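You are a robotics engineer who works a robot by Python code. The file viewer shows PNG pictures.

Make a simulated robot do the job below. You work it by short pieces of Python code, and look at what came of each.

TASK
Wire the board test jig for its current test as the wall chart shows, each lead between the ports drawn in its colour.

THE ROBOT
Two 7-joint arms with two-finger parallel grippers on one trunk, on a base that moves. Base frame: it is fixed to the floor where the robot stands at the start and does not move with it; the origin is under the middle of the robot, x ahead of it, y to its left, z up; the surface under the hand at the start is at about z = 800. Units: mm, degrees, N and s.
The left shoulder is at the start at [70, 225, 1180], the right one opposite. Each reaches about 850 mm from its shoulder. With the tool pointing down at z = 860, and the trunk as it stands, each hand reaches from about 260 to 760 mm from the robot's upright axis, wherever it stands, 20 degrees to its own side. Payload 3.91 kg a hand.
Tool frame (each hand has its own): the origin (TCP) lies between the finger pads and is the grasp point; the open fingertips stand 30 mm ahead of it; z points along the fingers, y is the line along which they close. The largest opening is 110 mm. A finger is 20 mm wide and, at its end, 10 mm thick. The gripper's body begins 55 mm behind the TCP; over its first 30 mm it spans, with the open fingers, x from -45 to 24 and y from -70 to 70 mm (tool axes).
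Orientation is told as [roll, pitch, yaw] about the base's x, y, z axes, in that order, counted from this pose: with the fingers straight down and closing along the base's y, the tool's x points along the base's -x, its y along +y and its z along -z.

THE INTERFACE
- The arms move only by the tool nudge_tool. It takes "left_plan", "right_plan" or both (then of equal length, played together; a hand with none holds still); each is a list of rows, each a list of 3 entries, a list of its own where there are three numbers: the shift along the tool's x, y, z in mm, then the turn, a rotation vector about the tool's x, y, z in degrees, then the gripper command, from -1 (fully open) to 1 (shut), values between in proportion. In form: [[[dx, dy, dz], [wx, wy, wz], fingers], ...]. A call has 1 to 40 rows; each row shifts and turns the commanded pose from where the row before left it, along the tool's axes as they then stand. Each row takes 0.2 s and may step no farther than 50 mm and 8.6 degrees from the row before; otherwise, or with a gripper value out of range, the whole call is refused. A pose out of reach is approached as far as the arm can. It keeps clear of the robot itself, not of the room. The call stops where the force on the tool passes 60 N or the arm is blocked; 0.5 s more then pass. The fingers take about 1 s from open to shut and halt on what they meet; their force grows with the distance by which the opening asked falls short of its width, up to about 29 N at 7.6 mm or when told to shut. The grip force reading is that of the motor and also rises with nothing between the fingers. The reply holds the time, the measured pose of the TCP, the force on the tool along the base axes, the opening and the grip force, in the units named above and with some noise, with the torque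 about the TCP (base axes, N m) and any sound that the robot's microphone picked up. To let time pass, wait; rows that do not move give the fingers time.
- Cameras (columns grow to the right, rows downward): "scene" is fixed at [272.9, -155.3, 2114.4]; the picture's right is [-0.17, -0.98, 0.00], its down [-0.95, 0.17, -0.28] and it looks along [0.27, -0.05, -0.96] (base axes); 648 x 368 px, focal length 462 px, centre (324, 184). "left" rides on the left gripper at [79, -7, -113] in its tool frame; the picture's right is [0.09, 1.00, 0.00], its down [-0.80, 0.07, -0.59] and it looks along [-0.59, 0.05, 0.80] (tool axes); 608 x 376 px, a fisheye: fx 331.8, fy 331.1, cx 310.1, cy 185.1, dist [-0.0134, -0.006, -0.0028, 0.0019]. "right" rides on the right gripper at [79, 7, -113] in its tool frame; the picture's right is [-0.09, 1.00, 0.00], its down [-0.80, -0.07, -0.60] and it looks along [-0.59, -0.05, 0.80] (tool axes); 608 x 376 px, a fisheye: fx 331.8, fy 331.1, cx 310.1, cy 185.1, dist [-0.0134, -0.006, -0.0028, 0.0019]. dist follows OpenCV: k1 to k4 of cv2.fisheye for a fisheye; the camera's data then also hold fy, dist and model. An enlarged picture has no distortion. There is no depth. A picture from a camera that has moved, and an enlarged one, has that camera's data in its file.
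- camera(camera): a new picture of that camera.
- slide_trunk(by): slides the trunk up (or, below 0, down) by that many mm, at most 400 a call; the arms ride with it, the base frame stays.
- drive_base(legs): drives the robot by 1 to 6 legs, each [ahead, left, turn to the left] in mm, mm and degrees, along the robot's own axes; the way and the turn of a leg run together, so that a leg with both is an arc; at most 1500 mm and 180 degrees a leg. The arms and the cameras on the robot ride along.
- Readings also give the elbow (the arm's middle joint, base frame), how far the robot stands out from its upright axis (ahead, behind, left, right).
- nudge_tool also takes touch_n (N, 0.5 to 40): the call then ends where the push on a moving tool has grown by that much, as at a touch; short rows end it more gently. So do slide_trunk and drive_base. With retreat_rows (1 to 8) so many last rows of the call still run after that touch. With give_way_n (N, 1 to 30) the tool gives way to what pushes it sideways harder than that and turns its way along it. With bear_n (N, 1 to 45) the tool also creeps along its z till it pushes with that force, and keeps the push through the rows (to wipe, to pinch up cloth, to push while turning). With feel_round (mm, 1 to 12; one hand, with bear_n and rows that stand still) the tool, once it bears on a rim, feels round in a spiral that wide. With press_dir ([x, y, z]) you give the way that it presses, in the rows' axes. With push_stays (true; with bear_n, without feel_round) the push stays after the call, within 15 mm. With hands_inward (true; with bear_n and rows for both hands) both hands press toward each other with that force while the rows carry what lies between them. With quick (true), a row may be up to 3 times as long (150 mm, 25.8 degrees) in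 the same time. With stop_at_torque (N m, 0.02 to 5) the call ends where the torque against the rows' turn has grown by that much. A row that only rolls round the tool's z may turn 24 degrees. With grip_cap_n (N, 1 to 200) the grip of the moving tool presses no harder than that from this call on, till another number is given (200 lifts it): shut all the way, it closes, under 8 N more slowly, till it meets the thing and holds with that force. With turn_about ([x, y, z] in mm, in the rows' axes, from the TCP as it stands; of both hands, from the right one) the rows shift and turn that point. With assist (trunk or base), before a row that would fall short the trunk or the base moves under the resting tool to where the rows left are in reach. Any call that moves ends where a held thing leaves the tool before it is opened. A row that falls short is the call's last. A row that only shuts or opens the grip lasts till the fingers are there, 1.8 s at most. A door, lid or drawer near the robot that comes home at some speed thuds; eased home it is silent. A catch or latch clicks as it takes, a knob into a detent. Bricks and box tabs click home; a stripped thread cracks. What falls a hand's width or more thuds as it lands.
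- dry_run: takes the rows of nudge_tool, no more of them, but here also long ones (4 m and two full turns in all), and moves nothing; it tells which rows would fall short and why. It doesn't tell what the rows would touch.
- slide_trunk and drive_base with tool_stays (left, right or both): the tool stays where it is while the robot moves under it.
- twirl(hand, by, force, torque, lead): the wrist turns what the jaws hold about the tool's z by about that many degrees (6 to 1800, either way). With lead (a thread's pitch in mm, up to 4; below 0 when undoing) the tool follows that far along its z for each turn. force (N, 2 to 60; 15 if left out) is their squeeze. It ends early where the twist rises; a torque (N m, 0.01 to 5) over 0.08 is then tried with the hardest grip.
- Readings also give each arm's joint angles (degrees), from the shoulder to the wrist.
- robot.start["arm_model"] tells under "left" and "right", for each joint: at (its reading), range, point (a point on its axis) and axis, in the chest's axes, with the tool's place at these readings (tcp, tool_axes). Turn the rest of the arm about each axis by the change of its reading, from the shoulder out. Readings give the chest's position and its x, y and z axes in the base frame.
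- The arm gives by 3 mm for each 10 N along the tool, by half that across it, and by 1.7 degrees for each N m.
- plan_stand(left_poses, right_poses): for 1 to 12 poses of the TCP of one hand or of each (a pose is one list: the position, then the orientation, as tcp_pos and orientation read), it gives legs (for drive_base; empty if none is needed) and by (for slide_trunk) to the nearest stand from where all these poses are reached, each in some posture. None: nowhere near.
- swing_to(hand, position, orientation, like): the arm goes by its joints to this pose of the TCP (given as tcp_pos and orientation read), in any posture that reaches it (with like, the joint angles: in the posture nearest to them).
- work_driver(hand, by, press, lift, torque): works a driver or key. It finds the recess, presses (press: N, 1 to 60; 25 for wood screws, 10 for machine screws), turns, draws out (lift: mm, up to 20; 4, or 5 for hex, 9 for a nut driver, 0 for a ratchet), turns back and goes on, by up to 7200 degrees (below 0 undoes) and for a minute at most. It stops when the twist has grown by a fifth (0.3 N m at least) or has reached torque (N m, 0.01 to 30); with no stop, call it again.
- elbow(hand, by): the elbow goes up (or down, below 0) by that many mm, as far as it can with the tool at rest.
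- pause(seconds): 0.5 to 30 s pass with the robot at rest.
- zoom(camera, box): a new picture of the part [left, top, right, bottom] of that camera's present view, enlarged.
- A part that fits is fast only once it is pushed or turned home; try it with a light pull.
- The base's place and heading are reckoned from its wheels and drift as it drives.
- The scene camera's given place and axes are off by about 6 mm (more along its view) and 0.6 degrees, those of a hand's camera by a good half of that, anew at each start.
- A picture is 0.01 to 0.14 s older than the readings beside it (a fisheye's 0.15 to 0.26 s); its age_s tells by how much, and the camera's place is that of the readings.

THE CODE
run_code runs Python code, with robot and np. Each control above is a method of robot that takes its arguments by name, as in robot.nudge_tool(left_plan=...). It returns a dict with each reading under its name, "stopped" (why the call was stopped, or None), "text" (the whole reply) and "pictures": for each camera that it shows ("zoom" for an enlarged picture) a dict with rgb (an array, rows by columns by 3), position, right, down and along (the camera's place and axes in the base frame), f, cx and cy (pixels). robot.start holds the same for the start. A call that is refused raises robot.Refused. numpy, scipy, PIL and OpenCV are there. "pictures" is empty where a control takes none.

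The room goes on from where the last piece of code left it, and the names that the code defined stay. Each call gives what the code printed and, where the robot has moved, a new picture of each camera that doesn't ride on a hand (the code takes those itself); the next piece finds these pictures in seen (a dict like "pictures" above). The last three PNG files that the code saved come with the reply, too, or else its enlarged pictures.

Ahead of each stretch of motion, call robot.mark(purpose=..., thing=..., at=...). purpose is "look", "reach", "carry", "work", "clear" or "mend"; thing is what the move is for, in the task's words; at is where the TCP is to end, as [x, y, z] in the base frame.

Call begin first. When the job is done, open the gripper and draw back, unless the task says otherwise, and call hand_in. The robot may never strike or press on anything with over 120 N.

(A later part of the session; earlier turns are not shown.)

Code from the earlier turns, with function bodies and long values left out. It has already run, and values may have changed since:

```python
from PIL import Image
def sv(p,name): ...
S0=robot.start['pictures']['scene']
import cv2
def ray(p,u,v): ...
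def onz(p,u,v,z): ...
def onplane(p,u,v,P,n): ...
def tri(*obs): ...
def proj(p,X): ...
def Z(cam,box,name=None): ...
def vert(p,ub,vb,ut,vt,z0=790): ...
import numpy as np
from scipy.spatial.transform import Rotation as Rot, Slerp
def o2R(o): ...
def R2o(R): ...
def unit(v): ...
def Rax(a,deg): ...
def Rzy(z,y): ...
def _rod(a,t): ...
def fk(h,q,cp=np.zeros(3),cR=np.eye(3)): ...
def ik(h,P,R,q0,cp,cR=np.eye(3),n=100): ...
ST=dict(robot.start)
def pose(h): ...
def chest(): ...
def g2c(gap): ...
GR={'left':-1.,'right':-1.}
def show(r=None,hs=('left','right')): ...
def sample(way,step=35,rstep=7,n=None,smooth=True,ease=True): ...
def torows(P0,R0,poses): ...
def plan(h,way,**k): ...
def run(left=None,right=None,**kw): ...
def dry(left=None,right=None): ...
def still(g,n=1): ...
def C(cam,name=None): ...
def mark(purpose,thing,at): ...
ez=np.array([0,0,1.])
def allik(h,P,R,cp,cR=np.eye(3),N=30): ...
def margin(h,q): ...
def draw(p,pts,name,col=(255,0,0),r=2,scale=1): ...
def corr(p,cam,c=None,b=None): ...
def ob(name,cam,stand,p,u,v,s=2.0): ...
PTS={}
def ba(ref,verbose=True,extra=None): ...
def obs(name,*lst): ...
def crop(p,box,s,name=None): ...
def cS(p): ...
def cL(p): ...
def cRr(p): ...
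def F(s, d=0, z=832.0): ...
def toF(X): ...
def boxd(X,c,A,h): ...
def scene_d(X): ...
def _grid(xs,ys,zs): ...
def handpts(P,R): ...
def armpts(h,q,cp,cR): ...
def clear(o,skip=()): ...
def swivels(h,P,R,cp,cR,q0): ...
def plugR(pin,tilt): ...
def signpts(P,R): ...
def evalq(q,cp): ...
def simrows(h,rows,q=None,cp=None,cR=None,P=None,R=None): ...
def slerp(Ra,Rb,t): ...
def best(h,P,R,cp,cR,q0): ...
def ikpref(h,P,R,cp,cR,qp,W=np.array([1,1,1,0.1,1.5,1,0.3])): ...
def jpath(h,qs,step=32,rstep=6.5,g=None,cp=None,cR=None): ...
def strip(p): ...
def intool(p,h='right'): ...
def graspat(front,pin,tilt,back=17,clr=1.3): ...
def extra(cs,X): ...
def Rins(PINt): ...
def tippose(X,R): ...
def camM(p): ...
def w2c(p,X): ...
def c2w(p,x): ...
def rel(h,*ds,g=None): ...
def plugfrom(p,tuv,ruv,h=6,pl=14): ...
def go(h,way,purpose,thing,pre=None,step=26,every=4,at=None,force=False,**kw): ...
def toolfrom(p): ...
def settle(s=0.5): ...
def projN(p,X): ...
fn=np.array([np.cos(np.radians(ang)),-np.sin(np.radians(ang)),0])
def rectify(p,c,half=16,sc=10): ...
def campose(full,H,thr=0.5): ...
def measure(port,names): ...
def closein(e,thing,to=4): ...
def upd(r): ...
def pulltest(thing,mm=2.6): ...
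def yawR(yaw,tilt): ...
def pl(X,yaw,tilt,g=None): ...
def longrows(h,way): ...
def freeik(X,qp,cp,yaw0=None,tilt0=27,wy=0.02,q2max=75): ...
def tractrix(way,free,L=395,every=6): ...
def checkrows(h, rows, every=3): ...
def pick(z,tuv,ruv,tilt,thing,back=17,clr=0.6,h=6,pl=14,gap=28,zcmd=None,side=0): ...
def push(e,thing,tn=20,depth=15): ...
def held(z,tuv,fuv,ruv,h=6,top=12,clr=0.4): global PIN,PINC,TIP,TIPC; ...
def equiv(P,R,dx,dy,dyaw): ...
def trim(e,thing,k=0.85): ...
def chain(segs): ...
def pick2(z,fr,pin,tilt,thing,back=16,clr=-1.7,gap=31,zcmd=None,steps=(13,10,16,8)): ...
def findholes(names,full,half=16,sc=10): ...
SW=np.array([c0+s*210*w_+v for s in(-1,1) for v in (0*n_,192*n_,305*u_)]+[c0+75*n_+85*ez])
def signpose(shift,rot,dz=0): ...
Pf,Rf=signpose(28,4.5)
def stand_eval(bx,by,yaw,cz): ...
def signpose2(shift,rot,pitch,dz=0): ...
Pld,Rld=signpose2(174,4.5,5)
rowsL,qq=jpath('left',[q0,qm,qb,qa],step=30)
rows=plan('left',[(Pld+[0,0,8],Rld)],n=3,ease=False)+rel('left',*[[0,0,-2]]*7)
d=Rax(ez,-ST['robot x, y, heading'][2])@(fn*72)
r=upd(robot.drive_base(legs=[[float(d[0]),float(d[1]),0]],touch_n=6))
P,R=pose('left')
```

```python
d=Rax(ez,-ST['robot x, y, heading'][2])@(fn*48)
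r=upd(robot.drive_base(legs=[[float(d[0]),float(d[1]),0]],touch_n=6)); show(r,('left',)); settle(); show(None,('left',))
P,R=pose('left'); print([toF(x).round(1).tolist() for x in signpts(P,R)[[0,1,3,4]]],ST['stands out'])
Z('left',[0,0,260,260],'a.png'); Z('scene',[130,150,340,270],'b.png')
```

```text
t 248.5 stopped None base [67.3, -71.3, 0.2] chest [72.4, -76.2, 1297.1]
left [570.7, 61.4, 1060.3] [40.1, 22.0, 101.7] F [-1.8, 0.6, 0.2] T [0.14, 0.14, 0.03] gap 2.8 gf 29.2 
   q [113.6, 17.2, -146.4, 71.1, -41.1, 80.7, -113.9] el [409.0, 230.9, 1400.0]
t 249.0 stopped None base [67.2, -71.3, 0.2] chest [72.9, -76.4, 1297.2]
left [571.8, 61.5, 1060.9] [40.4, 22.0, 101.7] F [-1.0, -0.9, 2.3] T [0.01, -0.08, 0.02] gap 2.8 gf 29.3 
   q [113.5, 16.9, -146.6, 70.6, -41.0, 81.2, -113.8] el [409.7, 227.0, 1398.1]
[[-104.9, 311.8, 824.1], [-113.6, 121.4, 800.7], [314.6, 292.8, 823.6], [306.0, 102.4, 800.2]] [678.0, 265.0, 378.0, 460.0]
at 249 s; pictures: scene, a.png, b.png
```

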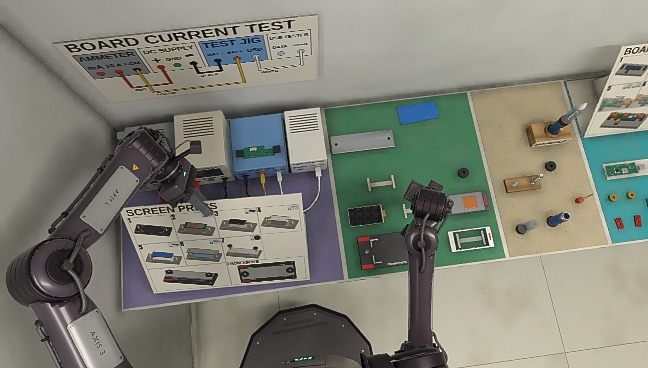

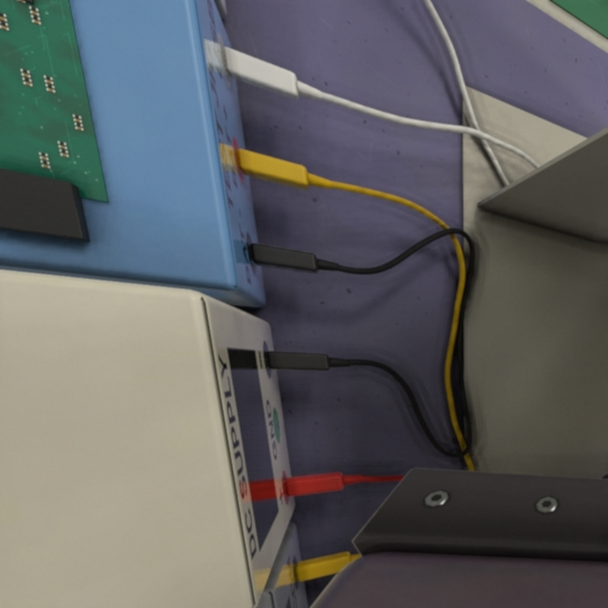

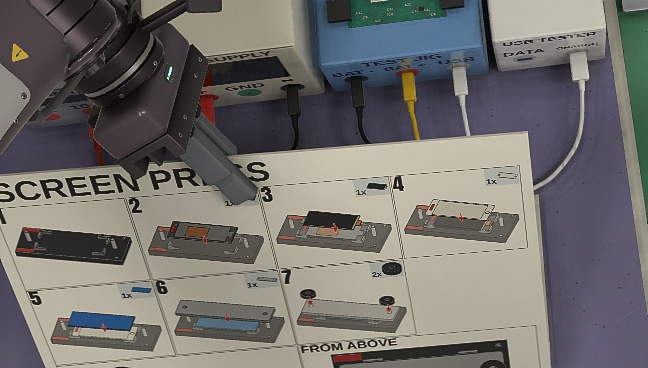

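```python
Pf,Rf=signpose(24,4.3)
P0=np.array([570.8,62,1059.7]); R0=Rax(ez,0.2)@Rld
print([toF(x).round(1).tolist() for x in signpts(Pf,Rf)[[0,1,3,4]]],np.linalg.norm(signpts(Pf,Rf)-SW,axis=1).round())
poses=[]
for t in (0.0,0.08,0.2,0.35,0.5,0.65,0.8,0.92,1.0):
    poses.append((P0+(Pf-P0)*t+ez*(0.7+0.9*t),slerp(R0,Rf,t),1))
rows=torows(P0,R0,poses); t=dry(left=rows); print(t)
if t.startswith('every'):
    mark('carry','sign back to its place',Pf)
    r=run(left=rows,touch_n=8); show(r,('left',)); settle(); show(None,('left',))
    P,R=pose('left'); print([toF(x).round(1).tolist() for x in signpts(P,R)[[0,1,3,4]]],ST['stands out'])
    Z('left',[0,0,260,260],'a.png')
```

```text
[[-105.8, 273.9, 800.2], [-114.3, 82.0, 800.2], [313.8, 255.2, 800.2], [305.3, 63.4, 800.2]] [12. 10.  8. 41. 40. 40. 24.]
every row is in reach
t 251.3 stopped None base [67.3, -71.3, 0.2] chest [72.6, -76.3, 1296.7]
left [579.8, 61.7, 1060.5] [35.4, 23.5, 99.6] F [-0.5, -0.3, -3.1] T [0.03, -0.04, 0.05] gap 2.8 gf 29.1 
   q [114.4, 18.8, -145.1, 72.4, -40.1, 76.3, -114.3] el [404.4, 235.9, 1401.0]
t 251.8 stopped None base [67.2, -71.3, 0.2] chest [72.6, -76.3, 1296.7]
left [579.9, 61.8, 1060.6] [35.2, 23.4, 99.6] F [0.1, -0.3, -2.2] T [-0.01, -0.02, 0.02] gap 2.8 gf 29.5 
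   q [114.4, 18.8, -145.1, 72.4, -40.1, 76.3, -114.3] el [404.4, 235.9, 1401.0]
[[-104.7, 282.8, 809.1], [-113.7, 91.1, 802.5], [314.9, 263.1, 808.9], [305.9, 71.4, 802.3]] [675.0, 265.0, 388.0, 460.0]
at 252 s; pictures: scene, a.png
```

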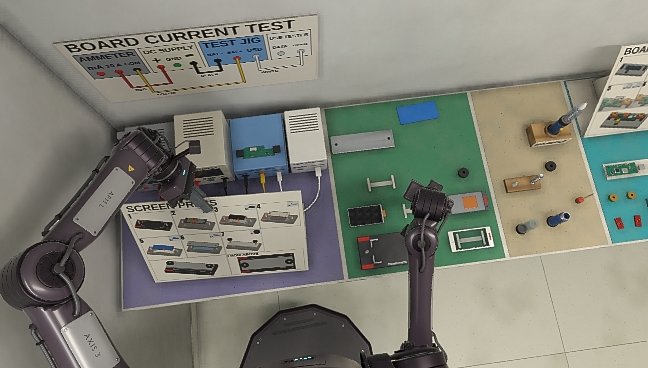

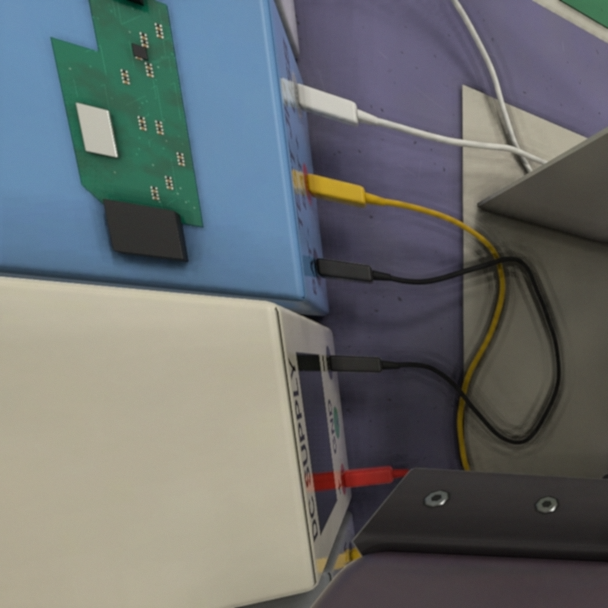

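```python
P,R=pose('left'); print(R2o(Rf))
Pt=np.array([P[0],P[1],1058.5])
rows=plan('left',[(Pt,Rf)],n=3,ease=False,smooth=False)
R_=Rf; rows+=[[[float(v) for v in Rf.T@np.array([0,0,-0.8])],[0,0,0],1] for i in range(7)]
print(dry(left=rows))
r=run(left=rows,touch_n=3.5); show(r,('left',)); settle(1.0); show(None,('left',))
P,R=pose('left'); print([toF(x).round(1).tolist() for x in signpts(P,R)[[0,1,3,4]]])
Z('left',[0,0,260,260],'a.png')
```

```text
[33.1 23.9 98.9]
every row is in reach
t 253.6 stopped stopped in row 7 (left hand): the force on the tool changed by as much as was asked; the commanded pose now lies on the row's line, as far along as the tool got base [67.2, -71.3, 0.2] chest [72.4, -76.1, 1294.8]
left [581.2, 59.6, 1056.4] [33.3, 23.9, 99.0] F [-0.7, 0.6, -0.7] T [0.01, 0.01, 0.05] gap 2.8 gf 28.8 
   q [114.3, 20.3, -142.8, 73.6, -42.9, 73.1, -116.4] el [403.6, 243.4, 1400.6]
t 254.6 stopped None base [67.2, -71.3, 0.2] chest [72.4, -76.0, 1294.8]
left [581.3, 59.6, 1056.4] [33.2, 23.9, 99.0] F [-0.9, 1.2, -0.6] T [0.04, 0.04, -0.02] gap 2.8 gf 28.8 
   q [114.3, 20.3, -142.8, 73.6, -42.9, 73.1, -116.4] el [403.6, 243.4, 1400.6]
[[-107.7, 272.1, 799.9], [-116.1, 80.3, 799.6], [311.9, 253.8, 799.8], [303.5, 62.0, 799.5]]
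at 255 s; pictures: scene, a.png
```

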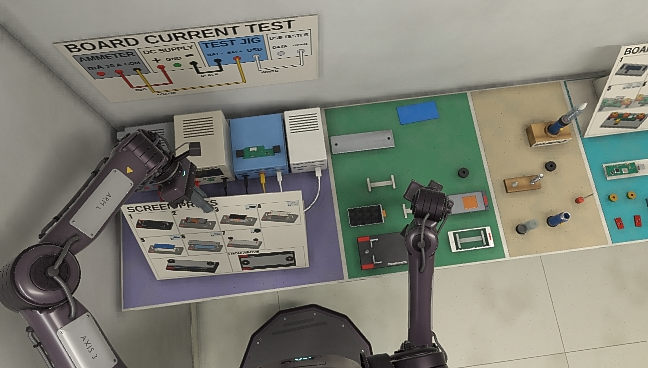

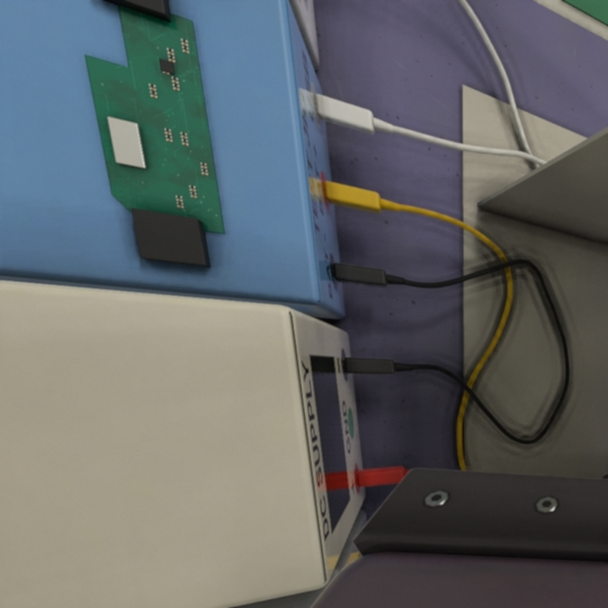

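```python
P,R=pose('left'); GR['left']=g2c(50)
ok=False
for R2_,X in ((slerp(R,o2R([0,0,60]),0.55),[565,50,1215]),(slerp(R,o2R([0,0,60]),0.35),[570,50,1190])):
    way=[(P-R[:,2]*25+ez*22,R),(P-R[:,2]*30+ez*60,slerp(R,R2_,0.3),g2c(70)),(np.array(X,float),R2_,-1)]
    rows=plan('left',way,step=20); t=dry(left=rows); print(t[:200])
    if t.startswith('every'): ok=True; break
if ok:
    for q,okk,p_,r_,pts in simrows('left',rows)[::3]: print(q.round(),round(436-toF(pts[3])[0]-82))
    mark('clear','sign',X)
    r=run(left=still(g2c(50))); show(r,('left',))
    r=run(left=rows); settle(1.0); show(); print(ST['stands out'])
    C('left','a.png'); Z('scene',[110,140,340,300],'b.png')
```

```text
every row is in reach
[ 115.   20. -143.   73.  -43.   74. -117.] 58
[ 121.   18. -145.   71.  -50.   79. -124.] 70
[ 130.   16. -144.   77.  -56.   75. -131.] 80
[ 140.   15. -142.   85.  -57.   70. -132.] 86
t 255.8 stopped None base [67.3, -71.3, 0.2] chest [72.6, -76.3, 1294.8]
left [581.5, 60.1, 1056.8] [32.7, 24.1, 98.6] F [-0.4, 0.0, 0.2] T [-0.02, -0.03, -0.02] gap 50.5 gf 0.1 
   q [114.5, 20.7, -142.7, 74.0, -42.8, 72.6, -116.5] el [400.6, 245.0, 1397.4]
t 259.4 stopped None base [67.2, -71.3, 0.2] chest [71.5, -75.9, 1295.0]
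left [563.1, 51.3, 1212.5] [12.1, 13.4, 74.8] F [0.5, -0.5, -0.1] T [-0.01, 0.02, 0.02] gap 110.1 gf 0.1 
   q [139.9, 16.5, -138.2, 85.5, -63.7, 67.0, -136.4] el [336.8, 221.2, 1510.7]
right [516.8, -486.4, 960.3] [-0.1, -23.8, -40.3] F [-0.3, 0.3, -0.1] T [-0.01, 0.0, 0.03] gap 70.3 gf 0.1 
   q [-5.7, 10.5, 16.0, 117.8, 11.9, -93.7, 15.9] el [130.6, -359.1, 1002.7]
[604.0, 265.0, 374.0, 460.0]
at 259 s; pictures: scene, a.png, b.png
```

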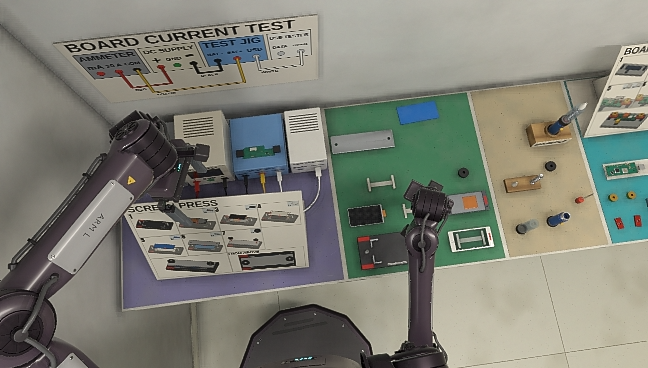

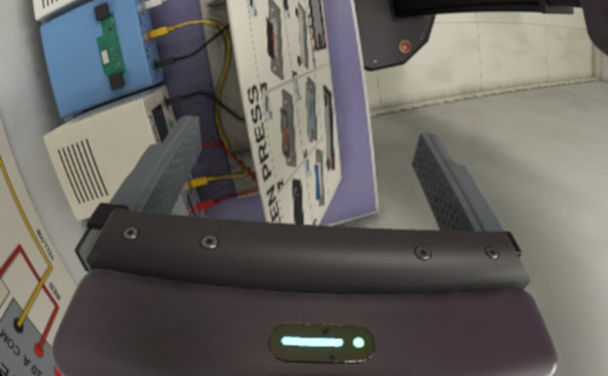

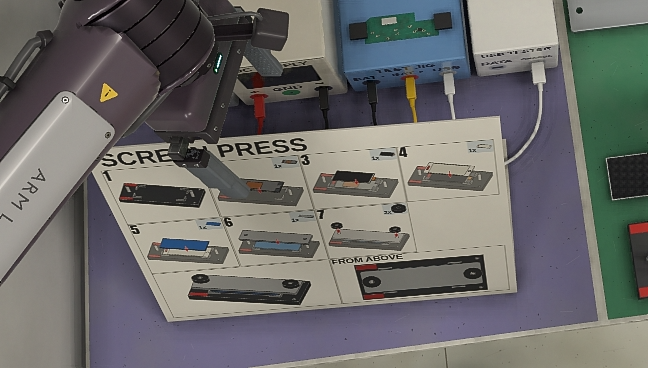

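```python
zf=Z('scene',[110,140,340,300])
for n,uv,z in (('s_bl',(168,322),807),('s_br',(517,292),807),('s_tr',(499,117),1064)): X=onz(cS(zf),*uv,z); print(n,X,(X-PTS[n])[:2],np.linalg.norm((X-PTS[n])[:2]).round())
Z('left',[130,110,290,230],'a.png')
Z('scene',[180,155,340,215],'b.png')
Sf=C('scene')
a=S0['rgb'][80:285,320:648]; b=Sf['rgb'][80:285,320:648]
Image.fromarray(cv2.resize(np.vstack([a,b]),None,fx=2,fy=2,interpolation=cv2.INTER_CUBIC)).save('c.png')
```

```text
s_bl [451.8 264.  807. ] [-42.1   2.1] 42.0
s_br [ 408.1 -151.1  807. ] [-10.6  -2.6] 11.0
s_tr [ 556.9 -166.  1064. ] [-10.1   9. ] 14.0
at 259 s; pictures: a.png, b.png, c.png
```

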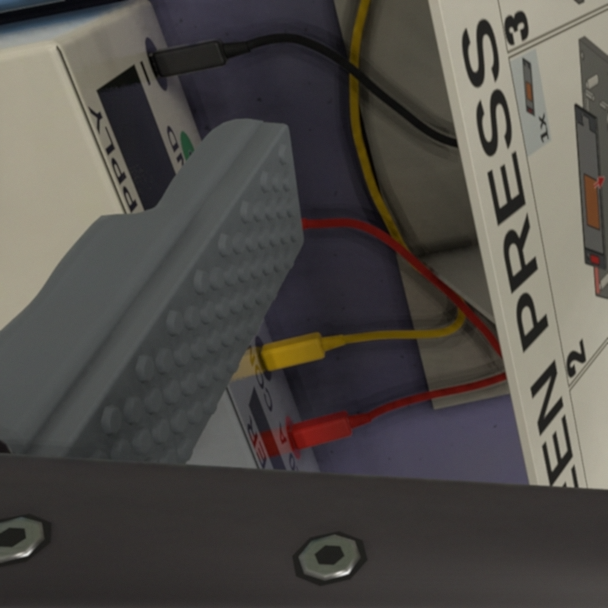

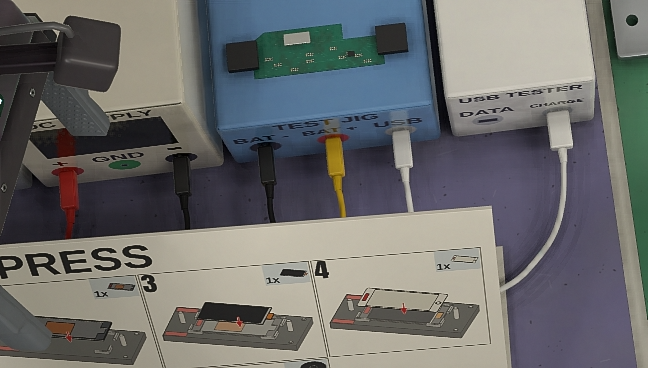

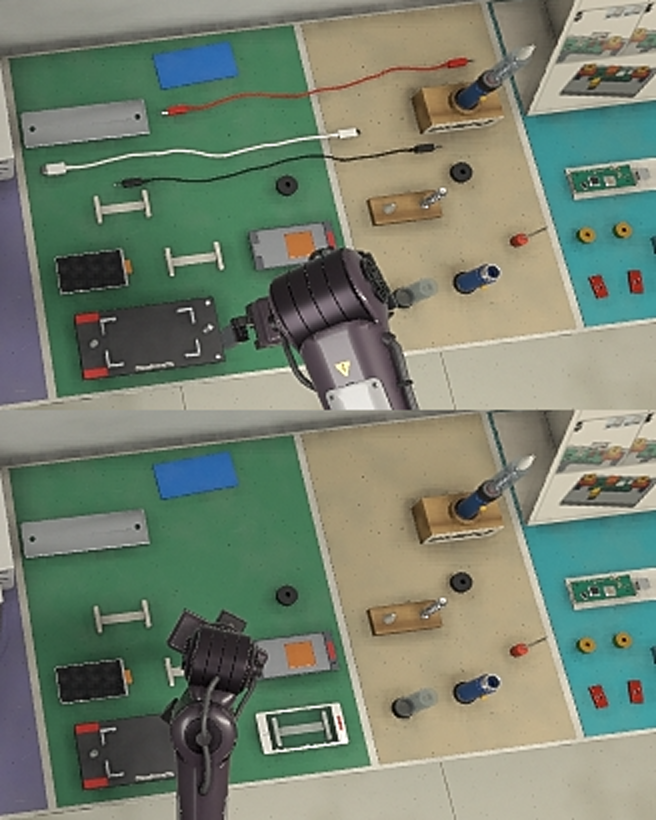

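Request:
hand_in()

```text
Handed in.
```

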